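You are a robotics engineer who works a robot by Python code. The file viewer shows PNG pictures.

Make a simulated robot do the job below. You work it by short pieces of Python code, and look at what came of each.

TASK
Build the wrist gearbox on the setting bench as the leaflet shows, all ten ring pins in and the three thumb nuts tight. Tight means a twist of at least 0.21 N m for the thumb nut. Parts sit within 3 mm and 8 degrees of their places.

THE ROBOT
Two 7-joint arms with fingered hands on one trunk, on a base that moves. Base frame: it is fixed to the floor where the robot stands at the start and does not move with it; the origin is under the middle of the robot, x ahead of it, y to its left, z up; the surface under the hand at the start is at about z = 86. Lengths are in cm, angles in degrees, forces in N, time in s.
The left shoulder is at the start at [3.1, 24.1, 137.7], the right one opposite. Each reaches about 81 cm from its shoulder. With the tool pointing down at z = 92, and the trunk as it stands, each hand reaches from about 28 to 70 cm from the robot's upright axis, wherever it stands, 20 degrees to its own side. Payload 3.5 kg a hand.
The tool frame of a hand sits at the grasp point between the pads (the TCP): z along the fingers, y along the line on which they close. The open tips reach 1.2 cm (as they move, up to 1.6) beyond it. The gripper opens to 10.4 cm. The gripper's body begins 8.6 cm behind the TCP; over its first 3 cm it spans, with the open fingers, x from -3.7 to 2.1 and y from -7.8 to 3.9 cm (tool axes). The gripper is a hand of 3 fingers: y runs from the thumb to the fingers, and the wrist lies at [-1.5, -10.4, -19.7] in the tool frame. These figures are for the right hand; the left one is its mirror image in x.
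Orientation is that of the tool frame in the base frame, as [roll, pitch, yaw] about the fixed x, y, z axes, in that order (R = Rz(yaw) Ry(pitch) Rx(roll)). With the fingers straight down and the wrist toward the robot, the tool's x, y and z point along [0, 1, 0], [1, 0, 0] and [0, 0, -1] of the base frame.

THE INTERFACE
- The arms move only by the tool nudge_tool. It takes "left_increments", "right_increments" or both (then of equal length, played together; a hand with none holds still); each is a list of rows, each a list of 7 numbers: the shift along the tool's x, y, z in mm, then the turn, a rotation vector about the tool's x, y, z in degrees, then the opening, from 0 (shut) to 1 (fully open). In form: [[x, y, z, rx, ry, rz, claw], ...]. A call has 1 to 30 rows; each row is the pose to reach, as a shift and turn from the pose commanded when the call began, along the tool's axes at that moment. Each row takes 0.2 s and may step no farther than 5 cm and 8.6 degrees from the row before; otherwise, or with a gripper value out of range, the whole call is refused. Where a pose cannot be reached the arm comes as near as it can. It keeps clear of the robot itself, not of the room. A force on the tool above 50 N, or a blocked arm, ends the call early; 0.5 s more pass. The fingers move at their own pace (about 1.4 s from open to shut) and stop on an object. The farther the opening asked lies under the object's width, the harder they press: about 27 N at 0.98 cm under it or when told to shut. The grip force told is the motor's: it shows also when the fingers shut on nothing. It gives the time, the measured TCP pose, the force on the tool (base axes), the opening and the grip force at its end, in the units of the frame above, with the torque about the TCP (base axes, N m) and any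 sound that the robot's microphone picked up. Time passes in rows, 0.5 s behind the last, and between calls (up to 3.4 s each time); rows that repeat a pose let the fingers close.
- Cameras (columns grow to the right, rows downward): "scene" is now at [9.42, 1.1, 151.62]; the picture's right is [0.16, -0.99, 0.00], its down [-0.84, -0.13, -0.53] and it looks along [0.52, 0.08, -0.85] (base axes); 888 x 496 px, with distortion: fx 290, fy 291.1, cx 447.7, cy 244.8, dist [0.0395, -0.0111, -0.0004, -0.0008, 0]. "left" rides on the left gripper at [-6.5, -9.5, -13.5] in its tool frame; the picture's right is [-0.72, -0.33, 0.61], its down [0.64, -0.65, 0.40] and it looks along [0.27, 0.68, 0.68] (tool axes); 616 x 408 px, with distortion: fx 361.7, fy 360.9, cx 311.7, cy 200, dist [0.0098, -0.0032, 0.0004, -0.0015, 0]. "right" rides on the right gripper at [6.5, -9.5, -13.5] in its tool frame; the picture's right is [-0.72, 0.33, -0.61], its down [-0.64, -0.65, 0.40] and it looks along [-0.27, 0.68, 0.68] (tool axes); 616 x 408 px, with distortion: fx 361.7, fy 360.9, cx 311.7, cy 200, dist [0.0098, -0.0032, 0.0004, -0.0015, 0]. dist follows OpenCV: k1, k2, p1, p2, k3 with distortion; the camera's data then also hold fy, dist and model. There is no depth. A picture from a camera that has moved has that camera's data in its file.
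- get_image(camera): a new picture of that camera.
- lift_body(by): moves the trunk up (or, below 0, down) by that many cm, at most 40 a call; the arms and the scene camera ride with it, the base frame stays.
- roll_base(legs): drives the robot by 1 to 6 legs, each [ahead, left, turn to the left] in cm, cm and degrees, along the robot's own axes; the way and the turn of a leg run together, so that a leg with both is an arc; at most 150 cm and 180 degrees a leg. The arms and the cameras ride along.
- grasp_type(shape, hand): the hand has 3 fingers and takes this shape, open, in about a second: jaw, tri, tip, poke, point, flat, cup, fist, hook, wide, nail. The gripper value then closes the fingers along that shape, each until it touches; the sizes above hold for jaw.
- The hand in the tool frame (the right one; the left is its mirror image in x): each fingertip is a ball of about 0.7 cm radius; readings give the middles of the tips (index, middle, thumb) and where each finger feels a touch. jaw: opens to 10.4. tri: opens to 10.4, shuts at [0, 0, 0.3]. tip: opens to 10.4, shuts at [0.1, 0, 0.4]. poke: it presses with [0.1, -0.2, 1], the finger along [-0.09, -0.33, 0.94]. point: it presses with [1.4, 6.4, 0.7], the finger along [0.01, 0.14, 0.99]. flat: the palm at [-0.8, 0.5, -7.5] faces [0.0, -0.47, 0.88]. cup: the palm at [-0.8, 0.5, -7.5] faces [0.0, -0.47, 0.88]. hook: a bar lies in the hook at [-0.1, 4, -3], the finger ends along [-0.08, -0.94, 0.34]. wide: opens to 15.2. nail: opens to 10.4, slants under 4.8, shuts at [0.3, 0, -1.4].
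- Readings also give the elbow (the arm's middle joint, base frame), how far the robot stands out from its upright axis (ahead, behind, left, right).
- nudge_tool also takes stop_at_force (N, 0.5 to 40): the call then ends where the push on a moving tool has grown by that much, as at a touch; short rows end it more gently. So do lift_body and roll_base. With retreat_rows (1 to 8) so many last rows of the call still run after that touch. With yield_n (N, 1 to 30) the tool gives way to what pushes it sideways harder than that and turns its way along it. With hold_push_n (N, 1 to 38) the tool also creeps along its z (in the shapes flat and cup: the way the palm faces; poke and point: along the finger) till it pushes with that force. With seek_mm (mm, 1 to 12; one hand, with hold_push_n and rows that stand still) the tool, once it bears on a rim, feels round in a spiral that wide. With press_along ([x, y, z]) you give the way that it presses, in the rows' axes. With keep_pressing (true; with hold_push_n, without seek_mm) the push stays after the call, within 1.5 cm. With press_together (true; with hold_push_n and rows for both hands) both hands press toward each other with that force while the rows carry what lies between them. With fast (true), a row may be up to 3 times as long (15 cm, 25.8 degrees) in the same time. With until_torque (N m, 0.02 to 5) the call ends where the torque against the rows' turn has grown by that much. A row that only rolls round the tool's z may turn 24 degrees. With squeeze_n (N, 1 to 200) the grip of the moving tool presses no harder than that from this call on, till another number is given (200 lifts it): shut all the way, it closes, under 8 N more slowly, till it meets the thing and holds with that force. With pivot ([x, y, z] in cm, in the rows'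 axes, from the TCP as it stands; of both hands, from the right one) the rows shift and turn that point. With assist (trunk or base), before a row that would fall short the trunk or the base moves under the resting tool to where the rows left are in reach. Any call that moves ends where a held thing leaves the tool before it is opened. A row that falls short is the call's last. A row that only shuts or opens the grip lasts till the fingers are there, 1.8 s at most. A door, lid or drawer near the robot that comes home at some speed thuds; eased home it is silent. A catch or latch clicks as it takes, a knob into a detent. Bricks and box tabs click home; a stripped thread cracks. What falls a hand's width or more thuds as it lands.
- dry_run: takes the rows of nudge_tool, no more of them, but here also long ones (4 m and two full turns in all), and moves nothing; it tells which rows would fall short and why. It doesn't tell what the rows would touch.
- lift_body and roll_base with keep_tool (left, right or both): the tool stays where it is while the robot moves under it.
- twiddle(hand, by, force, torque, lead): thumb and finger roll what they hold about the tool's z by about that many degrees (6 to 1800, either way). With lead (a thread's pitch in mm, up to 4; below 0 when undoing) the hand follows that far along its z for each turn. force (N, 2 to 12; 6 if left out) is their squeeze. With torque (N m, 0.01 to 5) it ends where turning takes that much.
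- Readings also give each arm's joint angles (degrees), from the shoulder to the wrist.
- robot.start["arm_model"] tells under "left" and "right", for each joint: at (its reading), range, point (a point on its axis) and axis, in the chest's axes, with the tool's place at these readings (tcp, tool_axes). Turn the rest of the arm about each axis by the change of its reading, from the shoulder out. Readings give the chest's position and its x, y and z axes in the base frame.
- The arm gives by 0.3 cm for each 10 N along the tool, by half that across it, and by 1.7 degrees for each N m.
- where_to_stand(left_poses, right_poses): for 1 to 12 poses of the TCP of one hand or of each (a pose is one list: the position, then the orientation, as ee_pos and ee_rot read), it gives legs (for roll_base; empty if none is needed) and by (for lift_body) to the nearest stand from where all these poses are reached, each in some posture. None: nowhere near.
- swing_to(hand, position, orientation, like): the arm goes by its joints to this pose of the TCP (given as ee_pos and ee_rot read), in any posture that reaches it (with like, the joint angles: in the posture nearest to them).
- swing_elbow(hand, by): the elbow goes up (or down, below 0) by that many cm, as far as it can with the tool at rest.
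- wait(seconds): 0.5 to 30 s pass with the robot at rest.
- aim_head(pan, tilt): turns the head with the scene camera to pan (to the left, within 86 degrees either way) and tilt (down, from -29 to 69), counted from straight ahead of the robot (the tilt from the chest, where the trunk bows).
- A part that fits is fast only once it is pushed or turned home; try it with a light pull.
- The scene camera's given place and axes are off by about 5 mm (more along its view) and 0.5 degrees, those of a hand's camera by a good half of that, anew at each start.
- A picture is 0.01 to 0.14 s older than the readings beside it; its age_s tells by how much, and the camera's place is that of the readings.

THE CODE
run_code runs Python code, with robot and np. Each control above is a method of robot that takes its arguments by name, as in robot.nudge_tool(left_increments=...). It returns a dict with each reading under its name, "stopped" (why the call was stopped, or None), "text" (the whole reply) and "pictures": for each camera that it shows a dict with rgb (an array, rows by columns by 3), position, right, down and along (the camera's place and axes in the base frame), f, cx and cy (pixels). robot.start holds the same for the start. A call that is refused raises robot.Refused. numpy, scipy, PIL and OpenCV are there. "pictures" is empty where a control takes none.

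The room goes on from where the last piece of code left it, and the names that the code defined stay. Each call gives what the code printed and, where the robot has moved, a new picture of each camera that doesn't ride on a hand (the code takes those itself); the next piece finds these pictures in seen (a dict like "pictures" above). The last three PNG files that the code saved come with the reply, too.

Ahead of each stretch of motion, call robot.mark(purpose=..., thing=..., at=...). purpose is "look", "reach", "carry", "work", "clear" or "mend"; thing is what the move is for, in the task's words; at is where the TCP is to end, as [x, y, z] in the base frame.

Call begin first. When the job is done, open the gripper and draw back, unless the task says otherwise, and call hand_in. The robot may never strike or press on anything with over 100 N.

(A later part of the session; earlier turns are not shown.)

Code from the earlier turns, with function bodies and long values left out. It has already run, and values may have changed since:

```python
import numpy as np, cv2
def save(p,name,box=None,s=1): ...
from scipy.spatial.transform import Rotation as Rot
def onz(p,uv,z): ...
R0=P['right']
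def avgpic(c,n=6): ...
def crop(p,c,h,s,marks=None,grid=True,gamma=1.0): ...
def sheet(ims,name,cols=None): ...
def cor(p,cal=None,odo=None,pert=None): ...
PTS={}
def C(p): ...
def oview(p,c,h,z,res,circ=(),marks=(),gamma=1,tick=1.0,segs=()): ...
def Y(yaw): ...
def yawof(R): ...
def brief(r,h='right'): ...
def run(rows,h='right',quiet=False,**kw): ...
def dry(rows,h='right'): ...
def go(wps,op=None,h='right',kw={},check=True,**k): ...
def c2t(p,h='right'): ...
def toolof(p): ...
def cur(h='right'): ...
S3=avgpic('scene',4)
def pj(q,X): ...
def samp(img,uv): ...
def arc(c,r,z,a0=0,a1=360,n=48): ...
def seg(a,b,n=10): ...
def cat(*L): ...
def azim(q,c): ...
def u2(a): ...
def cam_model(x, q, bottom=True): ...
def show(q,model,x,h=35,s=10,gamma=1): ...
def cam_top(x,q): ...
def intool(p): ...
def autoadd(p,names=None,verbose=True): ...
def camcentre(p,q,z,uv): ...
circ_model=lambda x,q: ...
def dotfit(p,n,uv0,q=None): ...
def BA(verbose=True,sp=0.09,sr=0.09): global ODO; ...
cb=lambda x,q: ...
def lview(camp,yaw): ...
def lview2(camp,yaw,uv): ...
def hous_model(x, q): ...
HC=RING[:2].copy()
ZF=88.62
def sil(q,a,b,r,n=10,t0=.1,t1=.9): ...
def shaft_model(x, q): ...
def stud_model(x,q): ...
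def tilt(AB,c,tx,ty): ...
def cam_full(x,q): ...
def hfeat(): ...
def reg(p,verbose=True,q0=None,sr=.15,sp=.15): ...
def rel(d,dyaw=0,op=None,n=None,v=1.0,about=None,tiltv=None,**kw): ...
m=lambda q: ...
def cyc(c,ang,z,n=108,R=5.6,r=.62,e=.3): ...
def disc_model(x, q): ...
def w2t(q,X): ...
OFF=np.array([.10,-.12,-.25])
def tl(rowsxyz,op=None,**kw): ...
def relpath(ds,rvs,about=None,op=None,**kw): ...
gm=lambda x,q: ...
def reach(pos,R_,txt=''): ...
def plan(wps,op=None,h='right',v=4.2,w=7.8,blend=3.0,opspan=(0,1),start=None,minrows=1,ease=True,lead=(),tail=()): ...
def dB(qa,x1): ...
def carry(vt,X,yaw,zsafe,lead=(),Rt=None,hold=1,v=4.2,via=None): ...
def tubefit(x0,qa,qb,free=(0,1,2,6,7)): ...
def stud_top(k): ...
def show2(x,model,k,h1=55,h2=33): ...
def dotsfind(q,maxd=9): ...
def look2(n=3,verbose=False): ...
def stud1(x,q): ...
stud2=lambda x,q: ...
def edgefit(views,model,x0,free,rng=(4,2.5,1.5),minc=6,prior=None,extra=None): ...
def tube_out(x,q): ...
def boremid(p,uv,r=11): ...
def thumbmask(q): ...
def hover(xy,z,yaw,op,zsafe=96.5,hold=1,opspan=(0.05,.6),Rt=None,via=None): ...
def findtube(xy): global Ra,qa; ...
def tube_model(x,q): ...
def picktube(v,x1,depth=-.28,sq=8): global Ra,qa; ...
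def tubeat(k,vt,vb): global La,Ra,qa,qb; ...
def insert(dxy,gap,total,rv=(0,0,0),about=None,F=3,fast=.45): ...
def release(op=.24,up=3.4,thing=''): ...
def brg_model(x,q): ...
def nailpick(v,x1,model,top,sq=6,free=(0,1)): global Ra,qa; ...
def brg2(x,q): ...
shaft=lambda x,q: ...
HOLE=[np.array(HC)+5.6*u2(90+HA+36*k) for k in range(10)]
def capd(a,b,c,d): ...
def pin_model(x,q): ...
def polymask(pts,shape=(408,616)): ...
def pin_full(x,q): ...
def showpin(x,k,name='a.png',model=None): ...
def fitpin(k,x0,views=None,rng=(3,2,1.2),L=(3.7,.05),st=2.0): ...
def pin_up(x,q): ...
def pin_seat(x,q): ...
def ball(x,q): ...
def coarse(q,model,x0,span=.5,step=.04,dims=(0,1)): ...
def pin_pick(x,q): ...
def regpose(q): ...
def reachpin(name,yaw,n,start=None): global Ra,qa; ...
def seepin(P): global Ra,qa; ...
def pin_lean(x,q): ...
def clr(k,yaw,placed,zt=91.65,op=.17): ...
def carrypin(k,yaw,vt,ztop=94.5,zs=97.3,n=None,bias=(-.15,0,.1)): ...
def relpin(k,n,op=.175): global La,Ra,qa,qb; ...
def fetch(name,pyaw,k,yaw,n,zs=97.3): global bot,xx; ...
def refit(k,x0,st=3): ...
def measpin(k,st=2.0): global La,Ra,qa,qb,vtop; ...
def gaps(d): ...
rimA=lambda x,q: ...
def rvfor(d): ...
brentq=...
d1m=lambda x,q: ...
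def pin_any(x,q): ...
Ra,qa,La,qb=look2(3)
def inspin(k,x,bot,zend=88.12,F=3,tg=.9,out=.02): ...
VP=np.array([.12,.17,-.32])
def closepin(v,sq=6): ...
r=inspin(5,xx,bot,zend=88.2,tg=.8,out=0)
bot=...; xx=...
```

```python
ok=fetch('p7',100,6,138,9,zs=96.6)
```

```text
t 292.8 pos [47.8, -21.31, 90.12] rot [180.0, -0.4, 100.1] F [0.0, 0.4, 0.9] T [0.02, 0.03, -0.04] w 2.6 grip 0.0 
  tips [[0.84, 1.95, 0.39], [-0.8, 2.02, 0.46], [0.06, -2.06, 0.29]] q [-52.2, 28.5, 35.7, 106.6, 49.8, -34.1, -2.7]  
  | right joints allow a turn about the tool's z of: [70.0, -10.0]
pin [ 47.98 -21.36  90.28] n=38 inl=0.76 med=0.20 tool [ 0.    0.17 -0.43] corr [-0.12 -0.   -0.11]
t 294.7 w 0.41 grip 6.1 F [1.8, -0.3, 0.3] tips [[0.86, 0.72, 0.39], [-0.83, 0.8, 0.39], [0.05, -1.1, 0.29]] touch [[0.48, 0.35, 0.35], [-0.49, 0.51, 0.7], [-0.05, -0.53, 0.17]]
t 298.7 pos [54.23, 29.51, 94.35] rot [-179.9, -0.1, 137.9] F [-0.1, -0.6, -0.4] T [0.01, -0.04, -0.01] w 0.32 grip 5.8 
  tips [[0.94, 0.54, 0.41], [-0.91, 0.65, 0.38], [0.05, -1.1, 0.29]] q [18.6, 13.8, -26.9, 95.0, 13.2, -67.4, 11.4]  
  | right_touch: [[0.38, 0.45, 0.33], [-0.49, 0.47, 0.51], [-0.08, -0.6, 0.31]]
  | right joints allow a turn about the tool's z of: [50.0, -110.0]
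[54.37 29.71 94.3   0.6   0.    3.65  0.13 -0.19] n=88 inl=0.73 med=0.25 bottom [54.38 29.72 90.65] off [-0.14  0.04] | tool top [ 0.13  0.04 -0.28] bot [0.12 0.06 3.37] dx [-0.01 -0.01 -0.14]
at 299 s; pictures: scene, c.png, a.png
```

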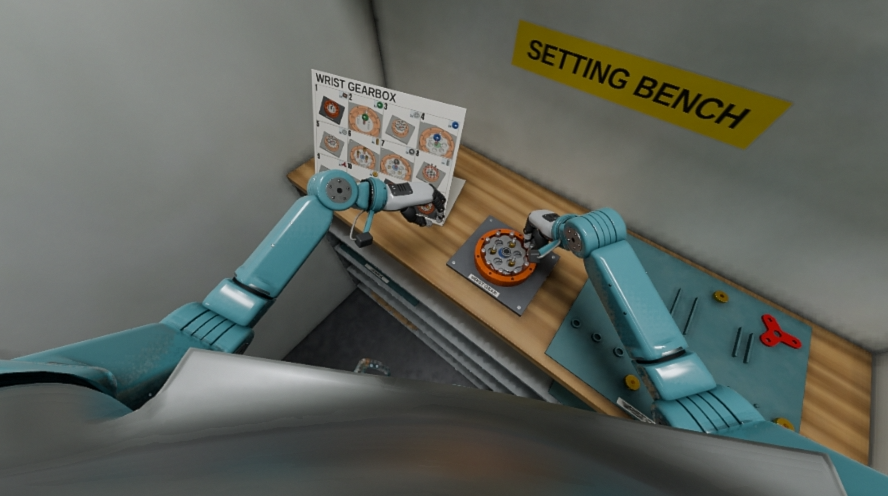

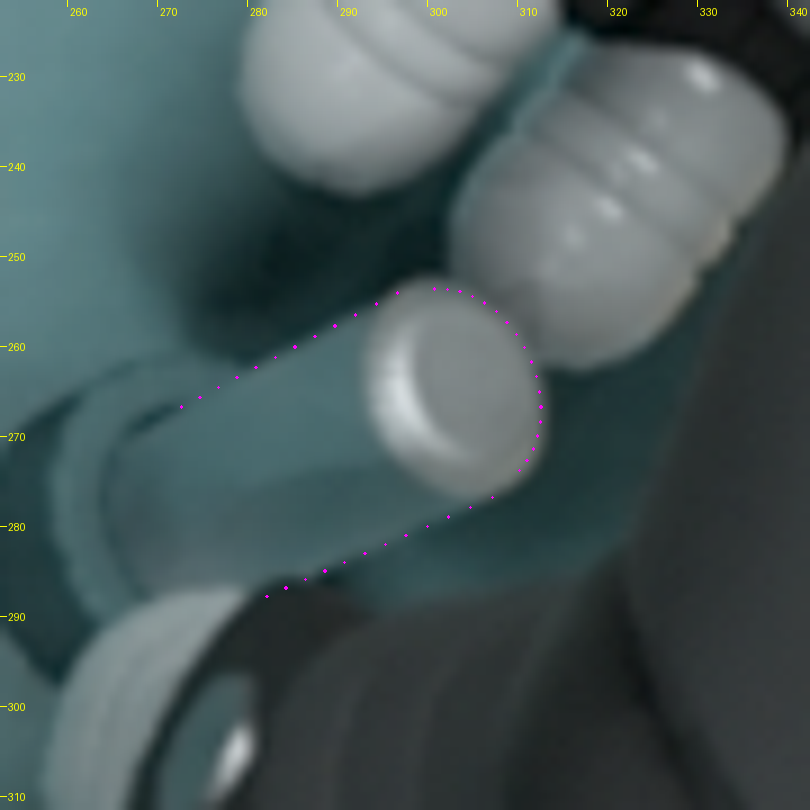

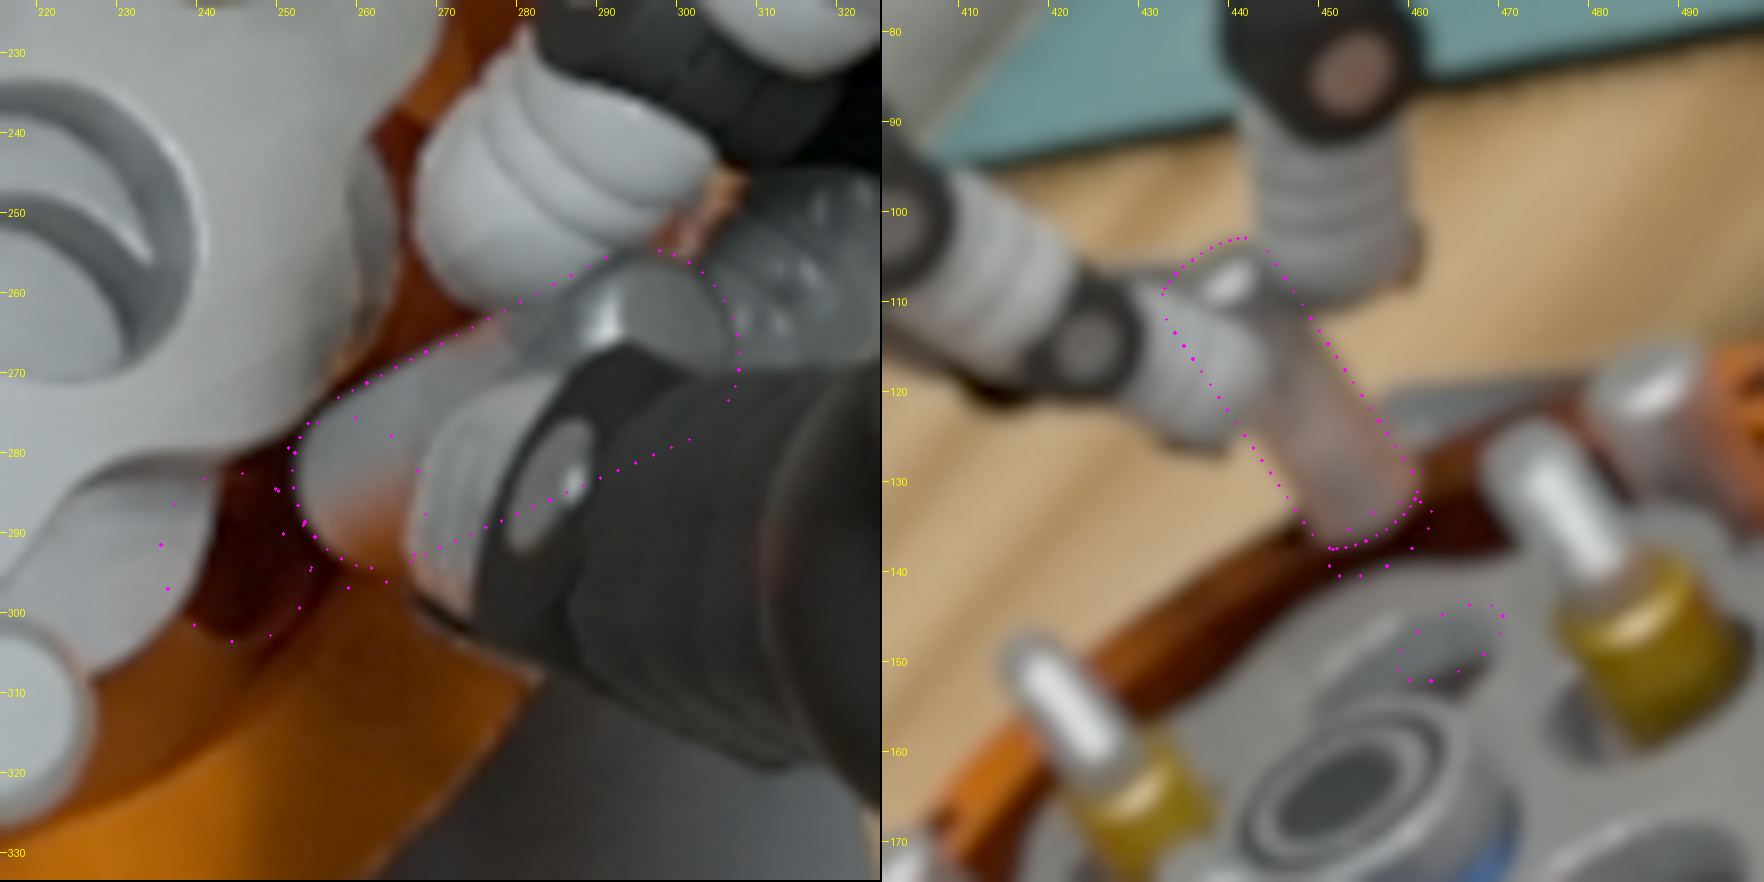

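```python
r=inspin(6,xx,bot,zend=88.18,out=0.01)
if not r['stopped']: relpin(6,9)
else: xx,bot=measpin(6)
```

```text
t 300.6 pos [54.48, 29.63, 91.97] rot [-179.9, -0.1, 137.9] F [-0.1, -0.1, 0.3] T [0.01, -0.01, 0.01] w 0.32 grip 6.0 
  tips [[0.94, 0.54, 0.41], [-0.91, 0.65, 0.38], [0.05, -1.1, 0.29]] q [18.1, 13.3, -27.2, 90.3, 12.8, -62.5, 10.7]  
  | right_touch: [[0.41, 0.39, 0.45], [-0.53, 0.35, 0.44], [-0.14, -0.6, 0.26]]
  | right joints allow a turn about the tool's z of: [40.0, -100.0]
t 302.9 seated? [54.52 29.69 91.45] n=54 inl=0.65 med=0.29 [-0.    0.01]
at 303 s; pictures: scene, b.png
```

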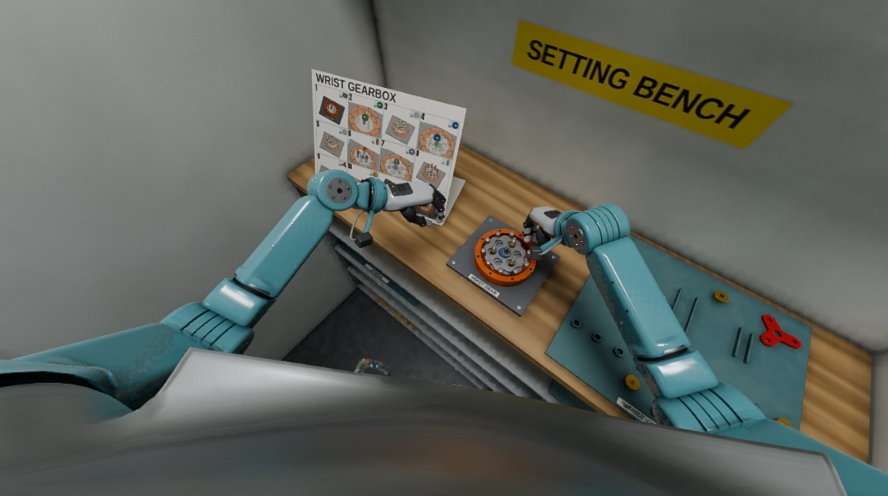

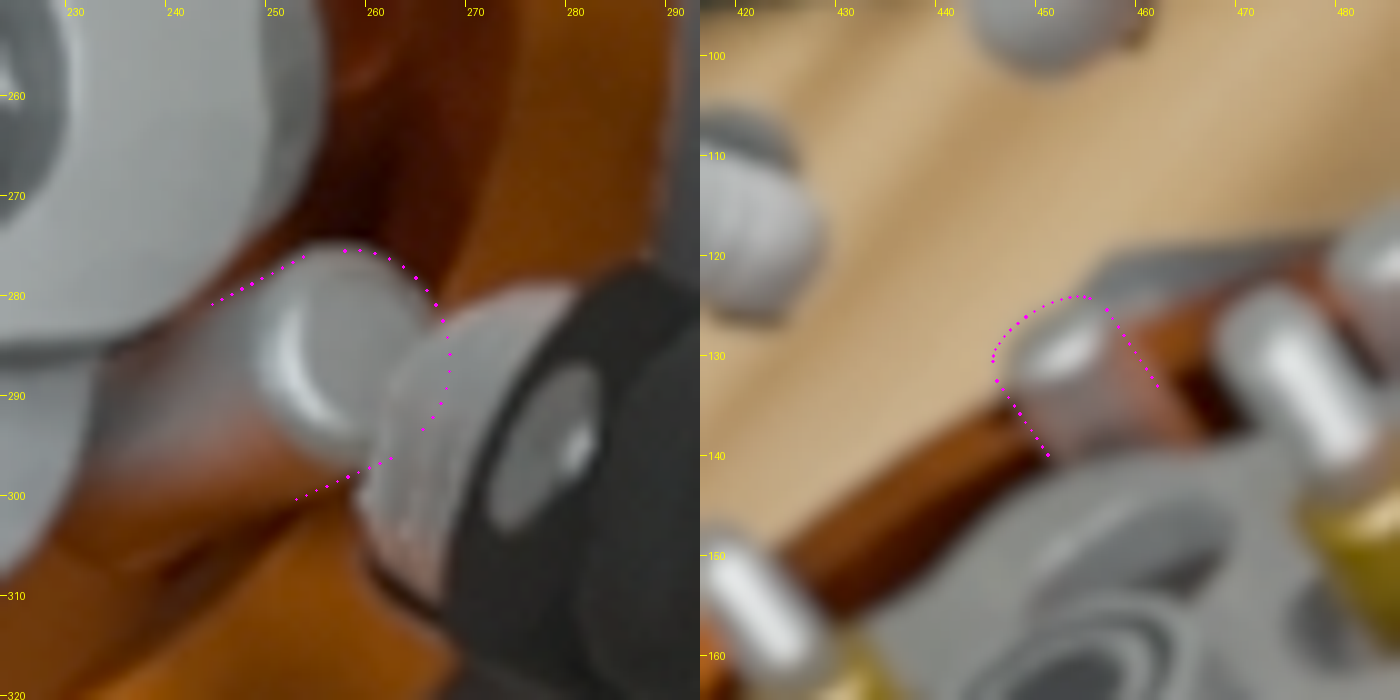

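```python
res=reachpin('p8',92,10)
x,v,inf=res;Rp8=avgpic('right',5);save(Rp8,'b.png',s=2)
if float(inf.split('inl=')[1][:4])>=.65 and np.abs(v-VP).max()<.5:
    r=closepin(v);tc=r.get('right_touch')
    if tc and all(t is not None for t in tc):
        r=carrypin(7,111,VP-OFF,zs=96.8,n=10,bias=(-.03,0.05,.1))
        if r and not r['stopped']: xx,bot=measpin(7)
```

```text
t 306.8 pos [47.76, -26.03, 90.39] rot [179.9, 0.4, 91.9] F [0.1, 1.2, -0.2] T [0.0, -0.03, 0.0] w 2.6 grip 0.0 
  tips [[0.91, 2.04, 0.46], [-0.87, 1.97, 0.38], [0.0, -2.07, 0.28]] q [-49.5, 24.3, 42.5, 102.6, 50.9, -37.5, -5.1]  
  | right joints allow a turn about the tool's z of: [250.0, -180.0]
pin [ 48.12 -26.17  90.28] n=39 inl=0.77 med=0.21 tool [-0.01  0.22 -0.28] corr [-0.13  0.05  0.04]
t 308.8 w 0.46 grip 4.2 F [0.6, 0.1, 0.2] tips [[0.92, 0.59, 0.39], [-0.82, 1.02, 0.39], [-0.02, -1.04, 0.32]] touch [[0.35, 0.4, 0.44], [-0.57, 0.66, 0.36], [-0.1, -0.39, 0.27]]
t 313.2 pos [56.26, 32.37, 94.91] rot [-180.0, -0.3, 110.8] F [-0.5, -0.2, 1.5] T [-0.01, 0.02, -0.05] w 0.36 grip 5.6 
  tips [[0.92, 0.59, 0.39], [-0.82, 1.02, 0.39], [0.0, -1.01, 0.3]] q [29.1, 11.6, -40.6, 86.1, -1.6, -75.2, 50.4]  
  | right_touch: [[0.32, 0.42, 0.38], [-0.63, 0.6, 0.36], [-0.22, -0.39, 0.29]]
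  | right joints allow a turn about the tool's z of: [80.0, -110.0]
[56.62 32.33 94.32  0.6   0.    3.65  3.46 -1.84] n=83 inl=0.53 med=0.48 bottom [56.74 32.55 90.68] off [0.24 0.03] | tool top [-0.15  0.13  0.07] bot [-0.01  0.32  3.71] dx [-0.04  0.02 -0.05]
at 313 s; pictures: scene, b.png, a.png
```

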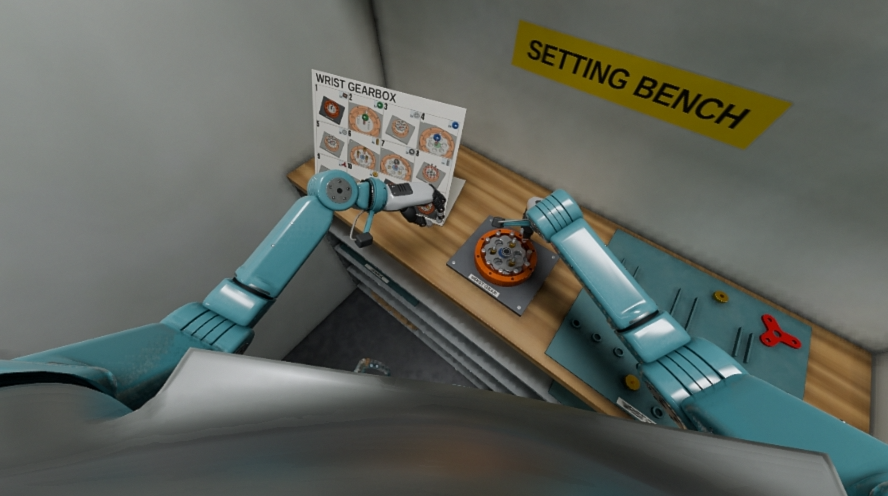

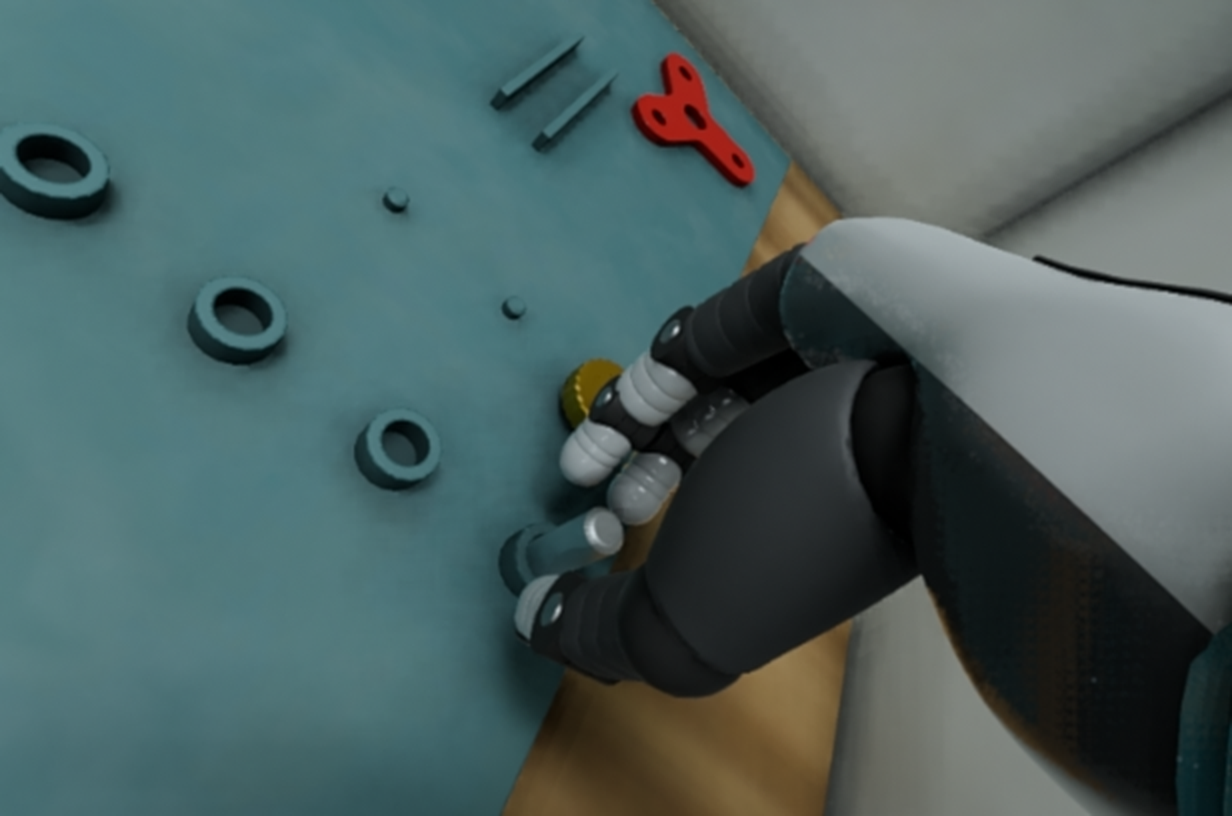

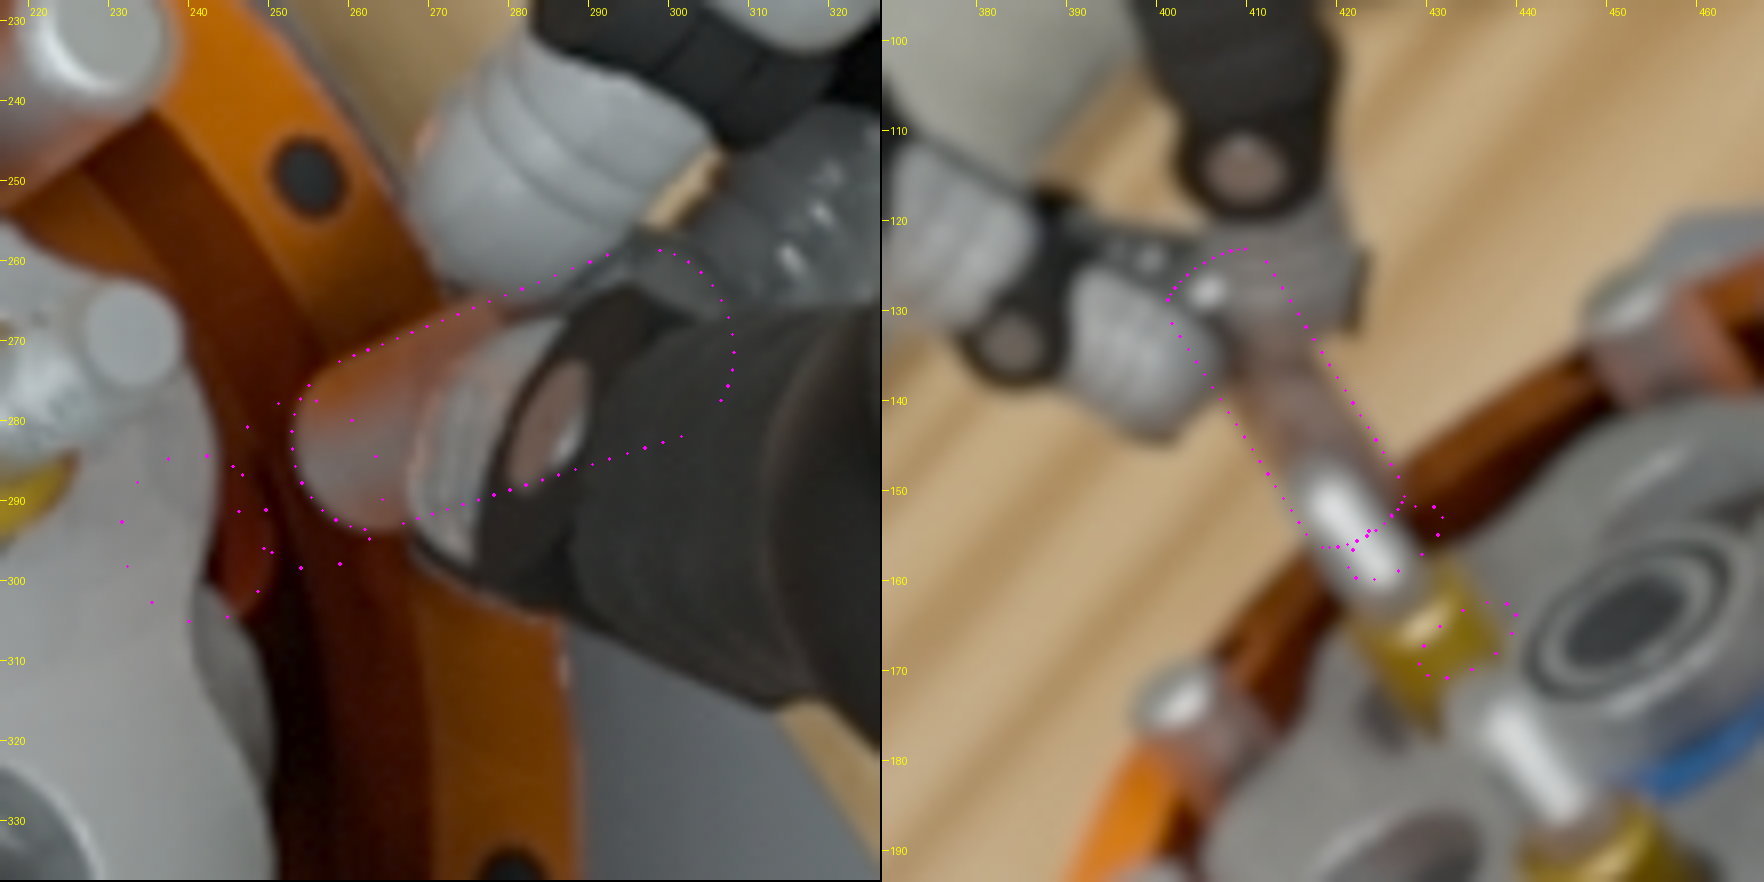

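```python
Ra,qa,La,qb=look2(6)
qa['mask']=polymask([(265,292),(267,277),(273,269),(281,266),(290,262),(296,262),(305,266),(330,264),(330,350),(290,320),(272,302)])|polymask([(266,245),(269,263),(277,266),(284,263),(293,253),(296,240)])
qb['mask']=polymask([(412,150),(416,145),(423,144),(432,158),(425,165)])|polymask([(385,122),(400,124),(409,134),(405,143),(390,146)])|polymask([(410,115),(425,115),(425,133),(416,133)])
ims=[]
for zt in (-.3,-.15,0,.15):
    top=onz(qa,(298,266),brentq(lambda z:(w2t(qa,onz(qa,(298,266),z))+OFF)[2]-zt,90,97))
    zf=brentq(lambda z:np.linalg.norm(onz(qa,(262.5,283),z)-top)-3.55,89,92.3);f=onz(qa,(262.5,283),zf);ax=(top-f)/3.55
    x0=np.array([*top,.6,0,3.65,-np.degrees(ax[1]),np.degrees(ax[0])])
    x,inf=edgefit([qa],pin_any,x0,[0,1,2,6,7],rng=(2,1.2),minc=3,extra=lambda x:np.r_[((w2t(qa,x[:3])+OFF)[2]-zt)/.02,(pj(qa,x[:3])[0]-[298,266])/1.])
    T=Rot.from_rotvec(np.radians([x[6],x[7],0])).as_matrix();b_=x[:3]-T[:,2]*3.65
    print(zt,x[[0,1,2,6,7]],inf,'top off',x[:2]-HOLE[7],'foot',b_[:2]-HOLE[7],'%.2f'%b_[2],'tool top',w2t(qa,x[:3])+OFF)
    ims.append(crop(La,(413,138),20,14,pj(qb,pin_any(x,qb)[0]),gamma=.8))
ims.append(crop(Ra,(280,275),35,8,pj(qa,pin_any(x,qa)[0]),gamma=.5));ims.append(crop(La,(413,138),20,14,None,gamma=.8))
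sheet(ims,'a.png',3)
```

```text
-0.3 [56.3  32.57 94.69 -0.3  -3.41] n=46 inl=0.89 med=0.08 top off [-0.2   0.06] foot [0.02 0.04] 91.05 tool top [ 0.2  -0.08 -0.3 ]
-0.15 [56.43 32.56 94.54 -0.24 -2.76] n=46 inl=0.89 med=0.09 top off [-0.07  0.04] foot [0.11 0.03] 90.89 tool top [ 0.14  0.03 -0.15]
0 [56.57 32.53 94.39 -0.11 -1.99] n=46 inl=0.89 med=0.12 top off [0.07 0.02] foot [0.2  0.01] 90.74 tool top [ 0.07  0.15 -0.  ]
0.15 [56.7  32.51 94.24  0.   -1.32] n=45 inl=0.91 med=0.15 top off [ 0.2 -0. ] foot [ 0.28 -0.  ] 90.59 tool top [-0.    0.27  0.15]
at 313 s; pictures: a.png
```

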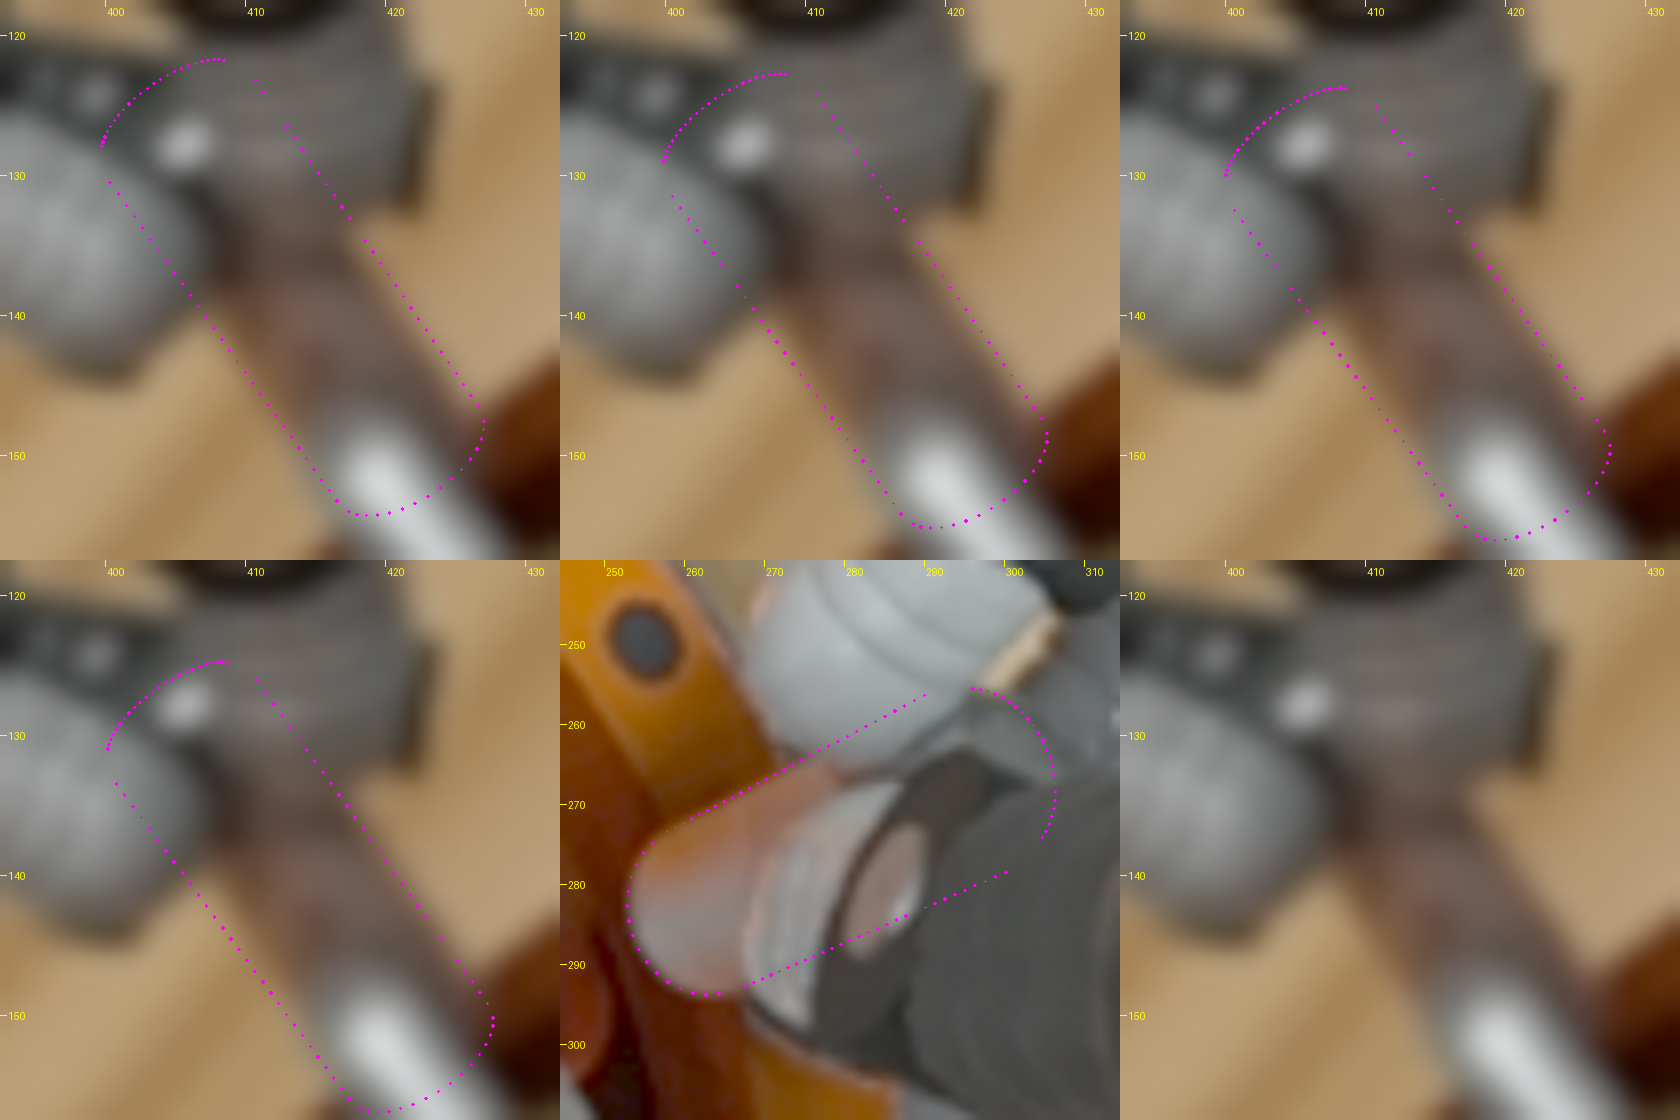

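```python
xx=np.array([56.52,32.54,94.44,.6,0,3.65,-.15,-2.2]);bot=np.array([*(HOLE[7]+[.17,.02]),90.79])
r=inspin(7,xx,bot,zend=88.15,out=0,tg=.7)
if not r['stopped']: relpin(7,10)
else:
    Ra,qa,La,qb=look2(4);hk=arc(HOLE[7],.62,ZF,n=24)[0]
    sheet([crop(Ra,(278,278),40,11,pj(qa,hk),gamma=.5),crop(La,(420,155),31,14,None,gamma=.6)],'a.png')
```

```text
t 315.3 pos [56.2, 32.24, 92.14] rot [-178.7, -1.0, 110.8] F [0.7, -0.2, -1.2] T [0.0, 0.01, -0.01] w 0.39 grip 4.2 
  tips [[0.95, 0.62, 0.38], [-0.82, 1.02, 0.39], [-0.09, -1.1, 0.3]] q [28.3, 11.0, -40.4, 81.5, -1.3, -70.9, 50.6]  
  | right_touch: [[0.48, 0.41, 0.36], [-0.59, 0.61, 0.42], [-0.18, -0.5, 0.19]]
  | right joints allow a turn about the tool's z of: [70.0, -100.0]
t 317.5 seated? [56.31 32.57 91.52] n=58 inl=0.76 med=0.18 [-0.19  0.06]
at 318 s; pictures: scene, b.png
```

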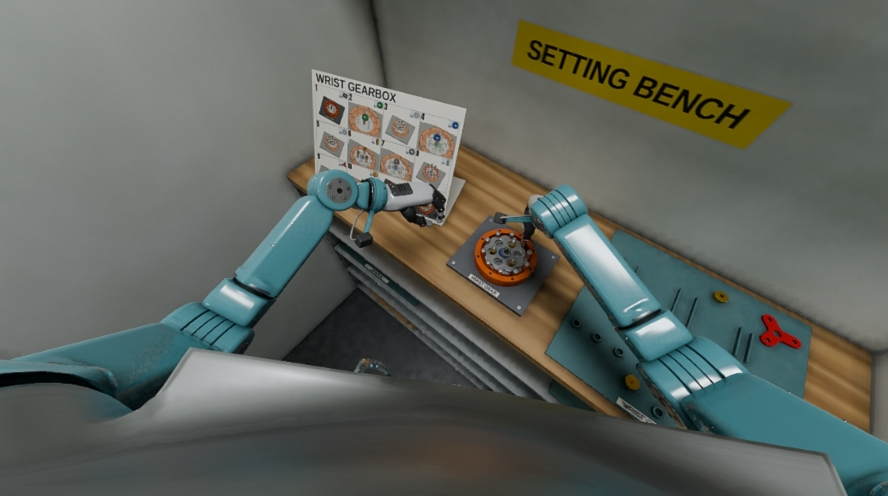

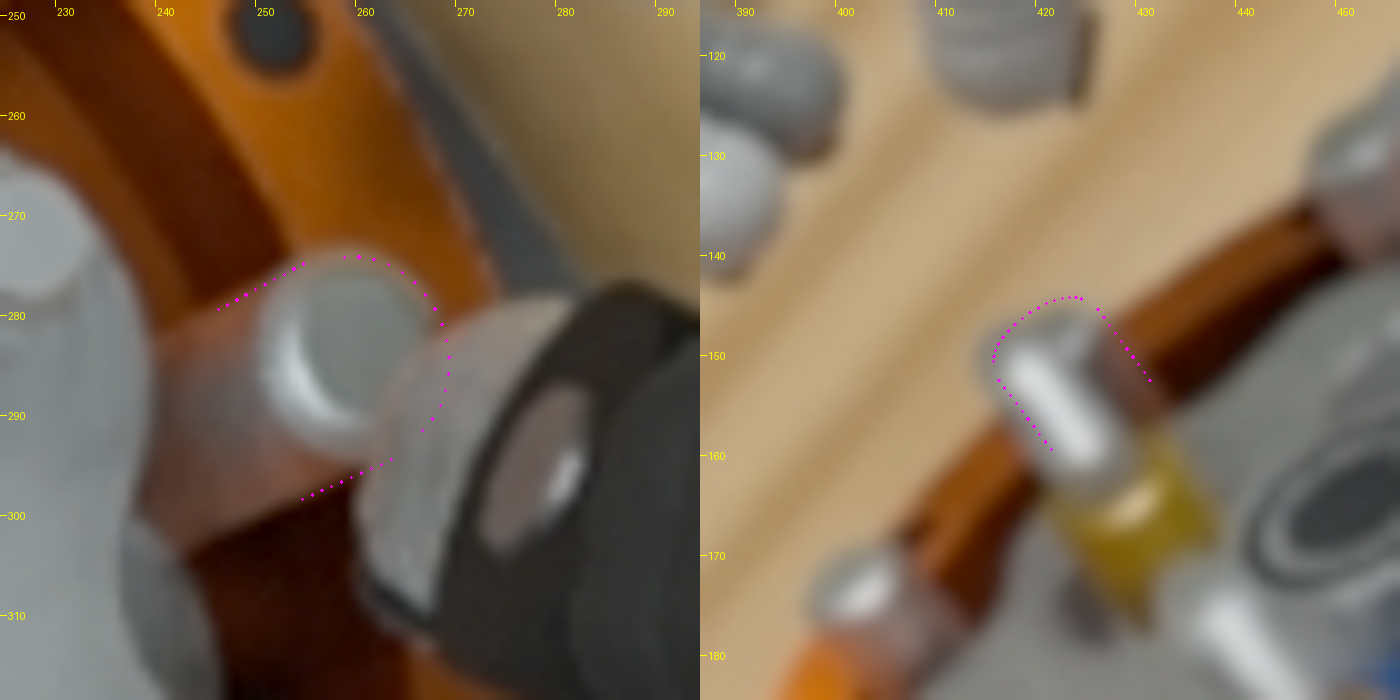

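```python
Sx=avgpic('scene',6)
sheet([oview(Rp8,(73,-21.5),6,87.05,60),oview(R0,(73,-21.5),6,87.05,60),],'a.png')
sheet([crop(Rp8,(347,60),40,11),crop(R0,(314,170),28,15)],'b.png')
sheet([oview(Sx,(73,-21.5),6,87.05,60),oview(S3,(73,-21.5),6,87.05,60)],'c.png')
```

```text
at 318 s; pictures: a.png, b.png, c.png
```

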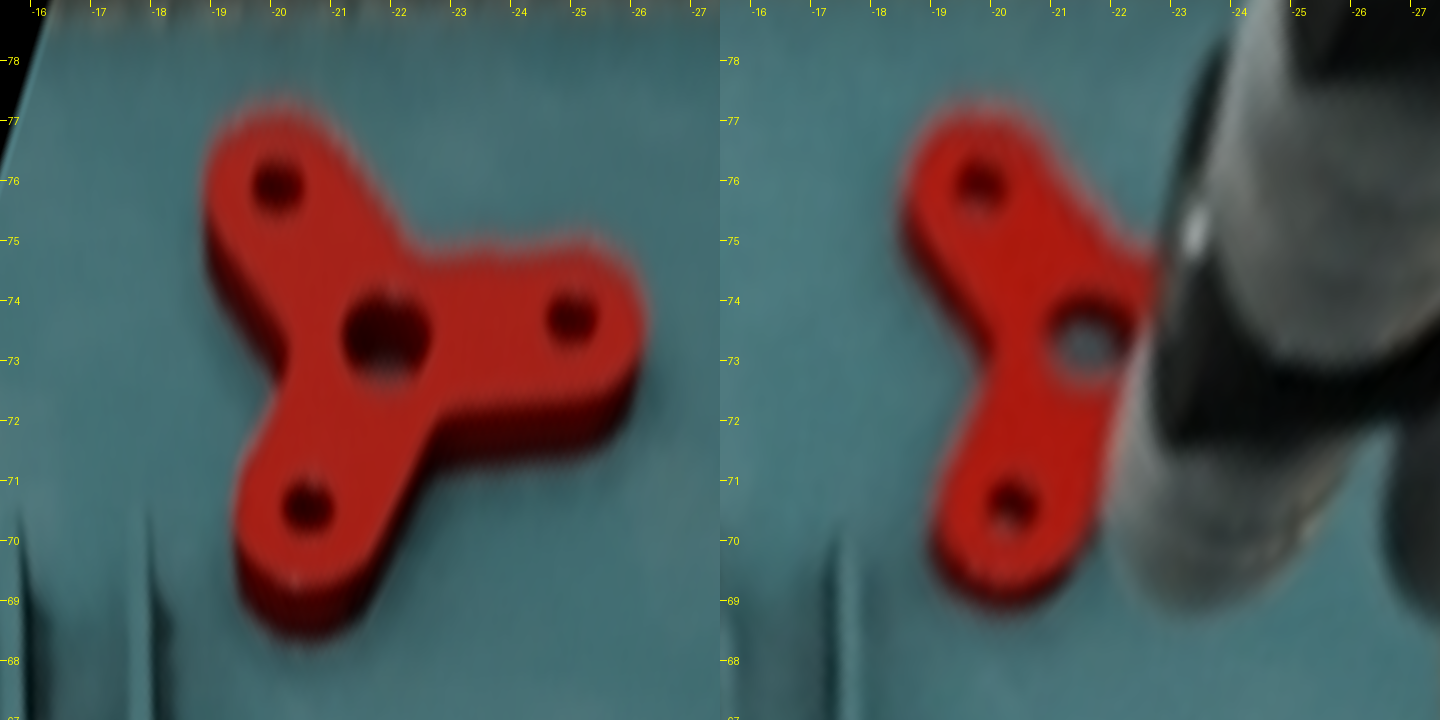

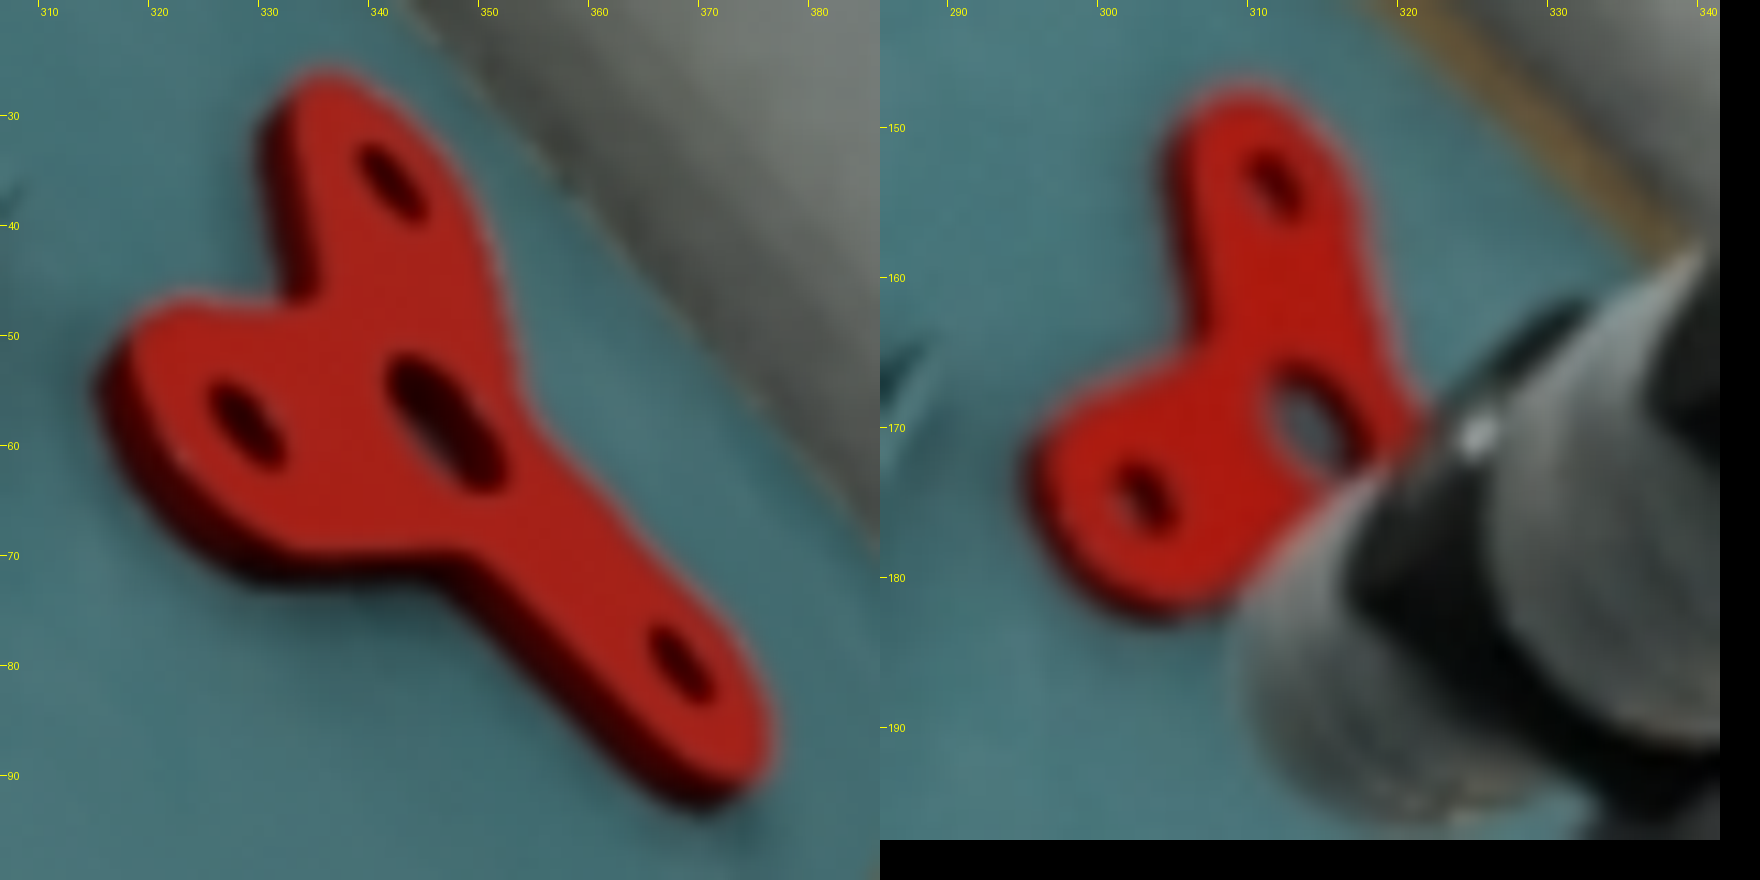

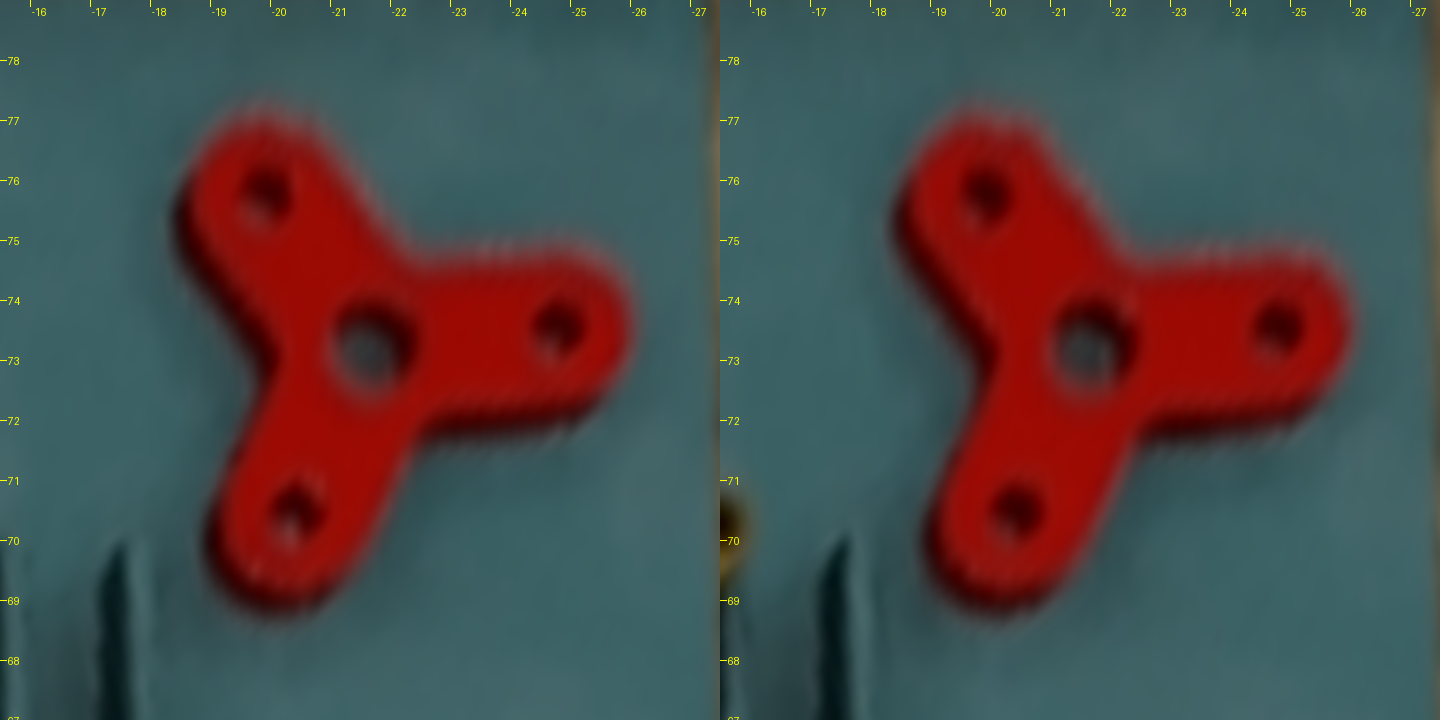

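```python
def car_model(x,q):
    # cx,cy,ztop,angle,tx,ty,arm radius,hole r,centre r,thickness
    c=x[:2];z=x[2];w=x[6];L=[arc(c,x[8],z,n=24)];cam=np.array(q['position'][:2])
    for k in range(3):
        a=x[3]+120*k;u=u2(a);n=u2(a+90);h=c+3.1*u
        L.append(arc(h,x[7],z,n=16));L.append(arc(h,w,z,a-90,a+90,16))
        for s in (1,-1):
            L.append(seg([*(c+u*w*.577+s*w*n),z],[*(h+s*w*n),z],9))
            if (cam-c)@(s*n)>4: L.append(seg([*(c+u*w*.8+s*w*n),z-x[9]],[*(h+s*w*n),z-x[9]],7))
    return tilt(cat(*L),x[:3],x[4],x[5])
q8=cor(Rp8);xc,inf=edgefit([q8],car_model,[73.4,-21.95,87.05,35.5,0,0,1.25,.43,.75,.45],[0,1,3,6,7,8,9],rng=(2,1.5,1.2));print(xc,inf)
qs=C(Sx);xs_,inf=edgefit([qs],car_model,[73.3,-21.7,*xc[2:]],[0,1,3],rng=(1.5,1.2));print(xs_,inf)
sheet([show(q8,car_model,xc,40,10),show(qs,car_model,xs_,25,16)],'a.png')
CAR=xc.copy();CAR[:2]=(xc[:2]+xs_[:2])/2
aC=CAR[3]+240;G=CAR[:2]+1.2*u2(aC);print(G,aC)
for z in (86.1,89,95): reach([*G,z],aC-180)
reach([HC[0]+1.2,HC[1],91],181);reach([HC[0]+1.2,HC[1],95],181)
# back wall from the picture
for uv in ((345,12),(380,52),(410,95)): print(onz(q8,uv,86.3))
save(Rp8,'b.png',box=(290,0,480,130),s=7)
```

```text
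[ 73.31 -21.93  87.05  35.59   0.     0.     1.27   0.39   0.7    0.45] n=193 inl=0.90 med=0.19
[ 73.1  -21.63  87.05  34.6    0.     0.     1.27   0.39   0.7    0.45] n=179 inl=0.49 med=0.51
[ 73.32 -22.97] 275.58844840249543
 [np.float64(73.31872419330735), np.float64(-22.974423872040468), 86.1] every row is in reach
 [np.float64(73.31872419330735), np.float64(-22.974423872040468), 89] every row is in reach
 [np.float64(73.31872419330735), np.float64(-22.974423872040468), 95] every row is in reach
 [np.float64(52.34565490987904), np.float64(34.14528416134321), 91] every row is in reach
 [np.float64(52.34565490987904), np.float64(34.14528416134321), 95] every row is in reach
[ 82.53 -18.47  86.3 ]
[ 82.7  -24.62  86.3 ]
[ 81.07 -30.75  86.3 ]
at 318 s; pictures: scene, a.png, b.png
```

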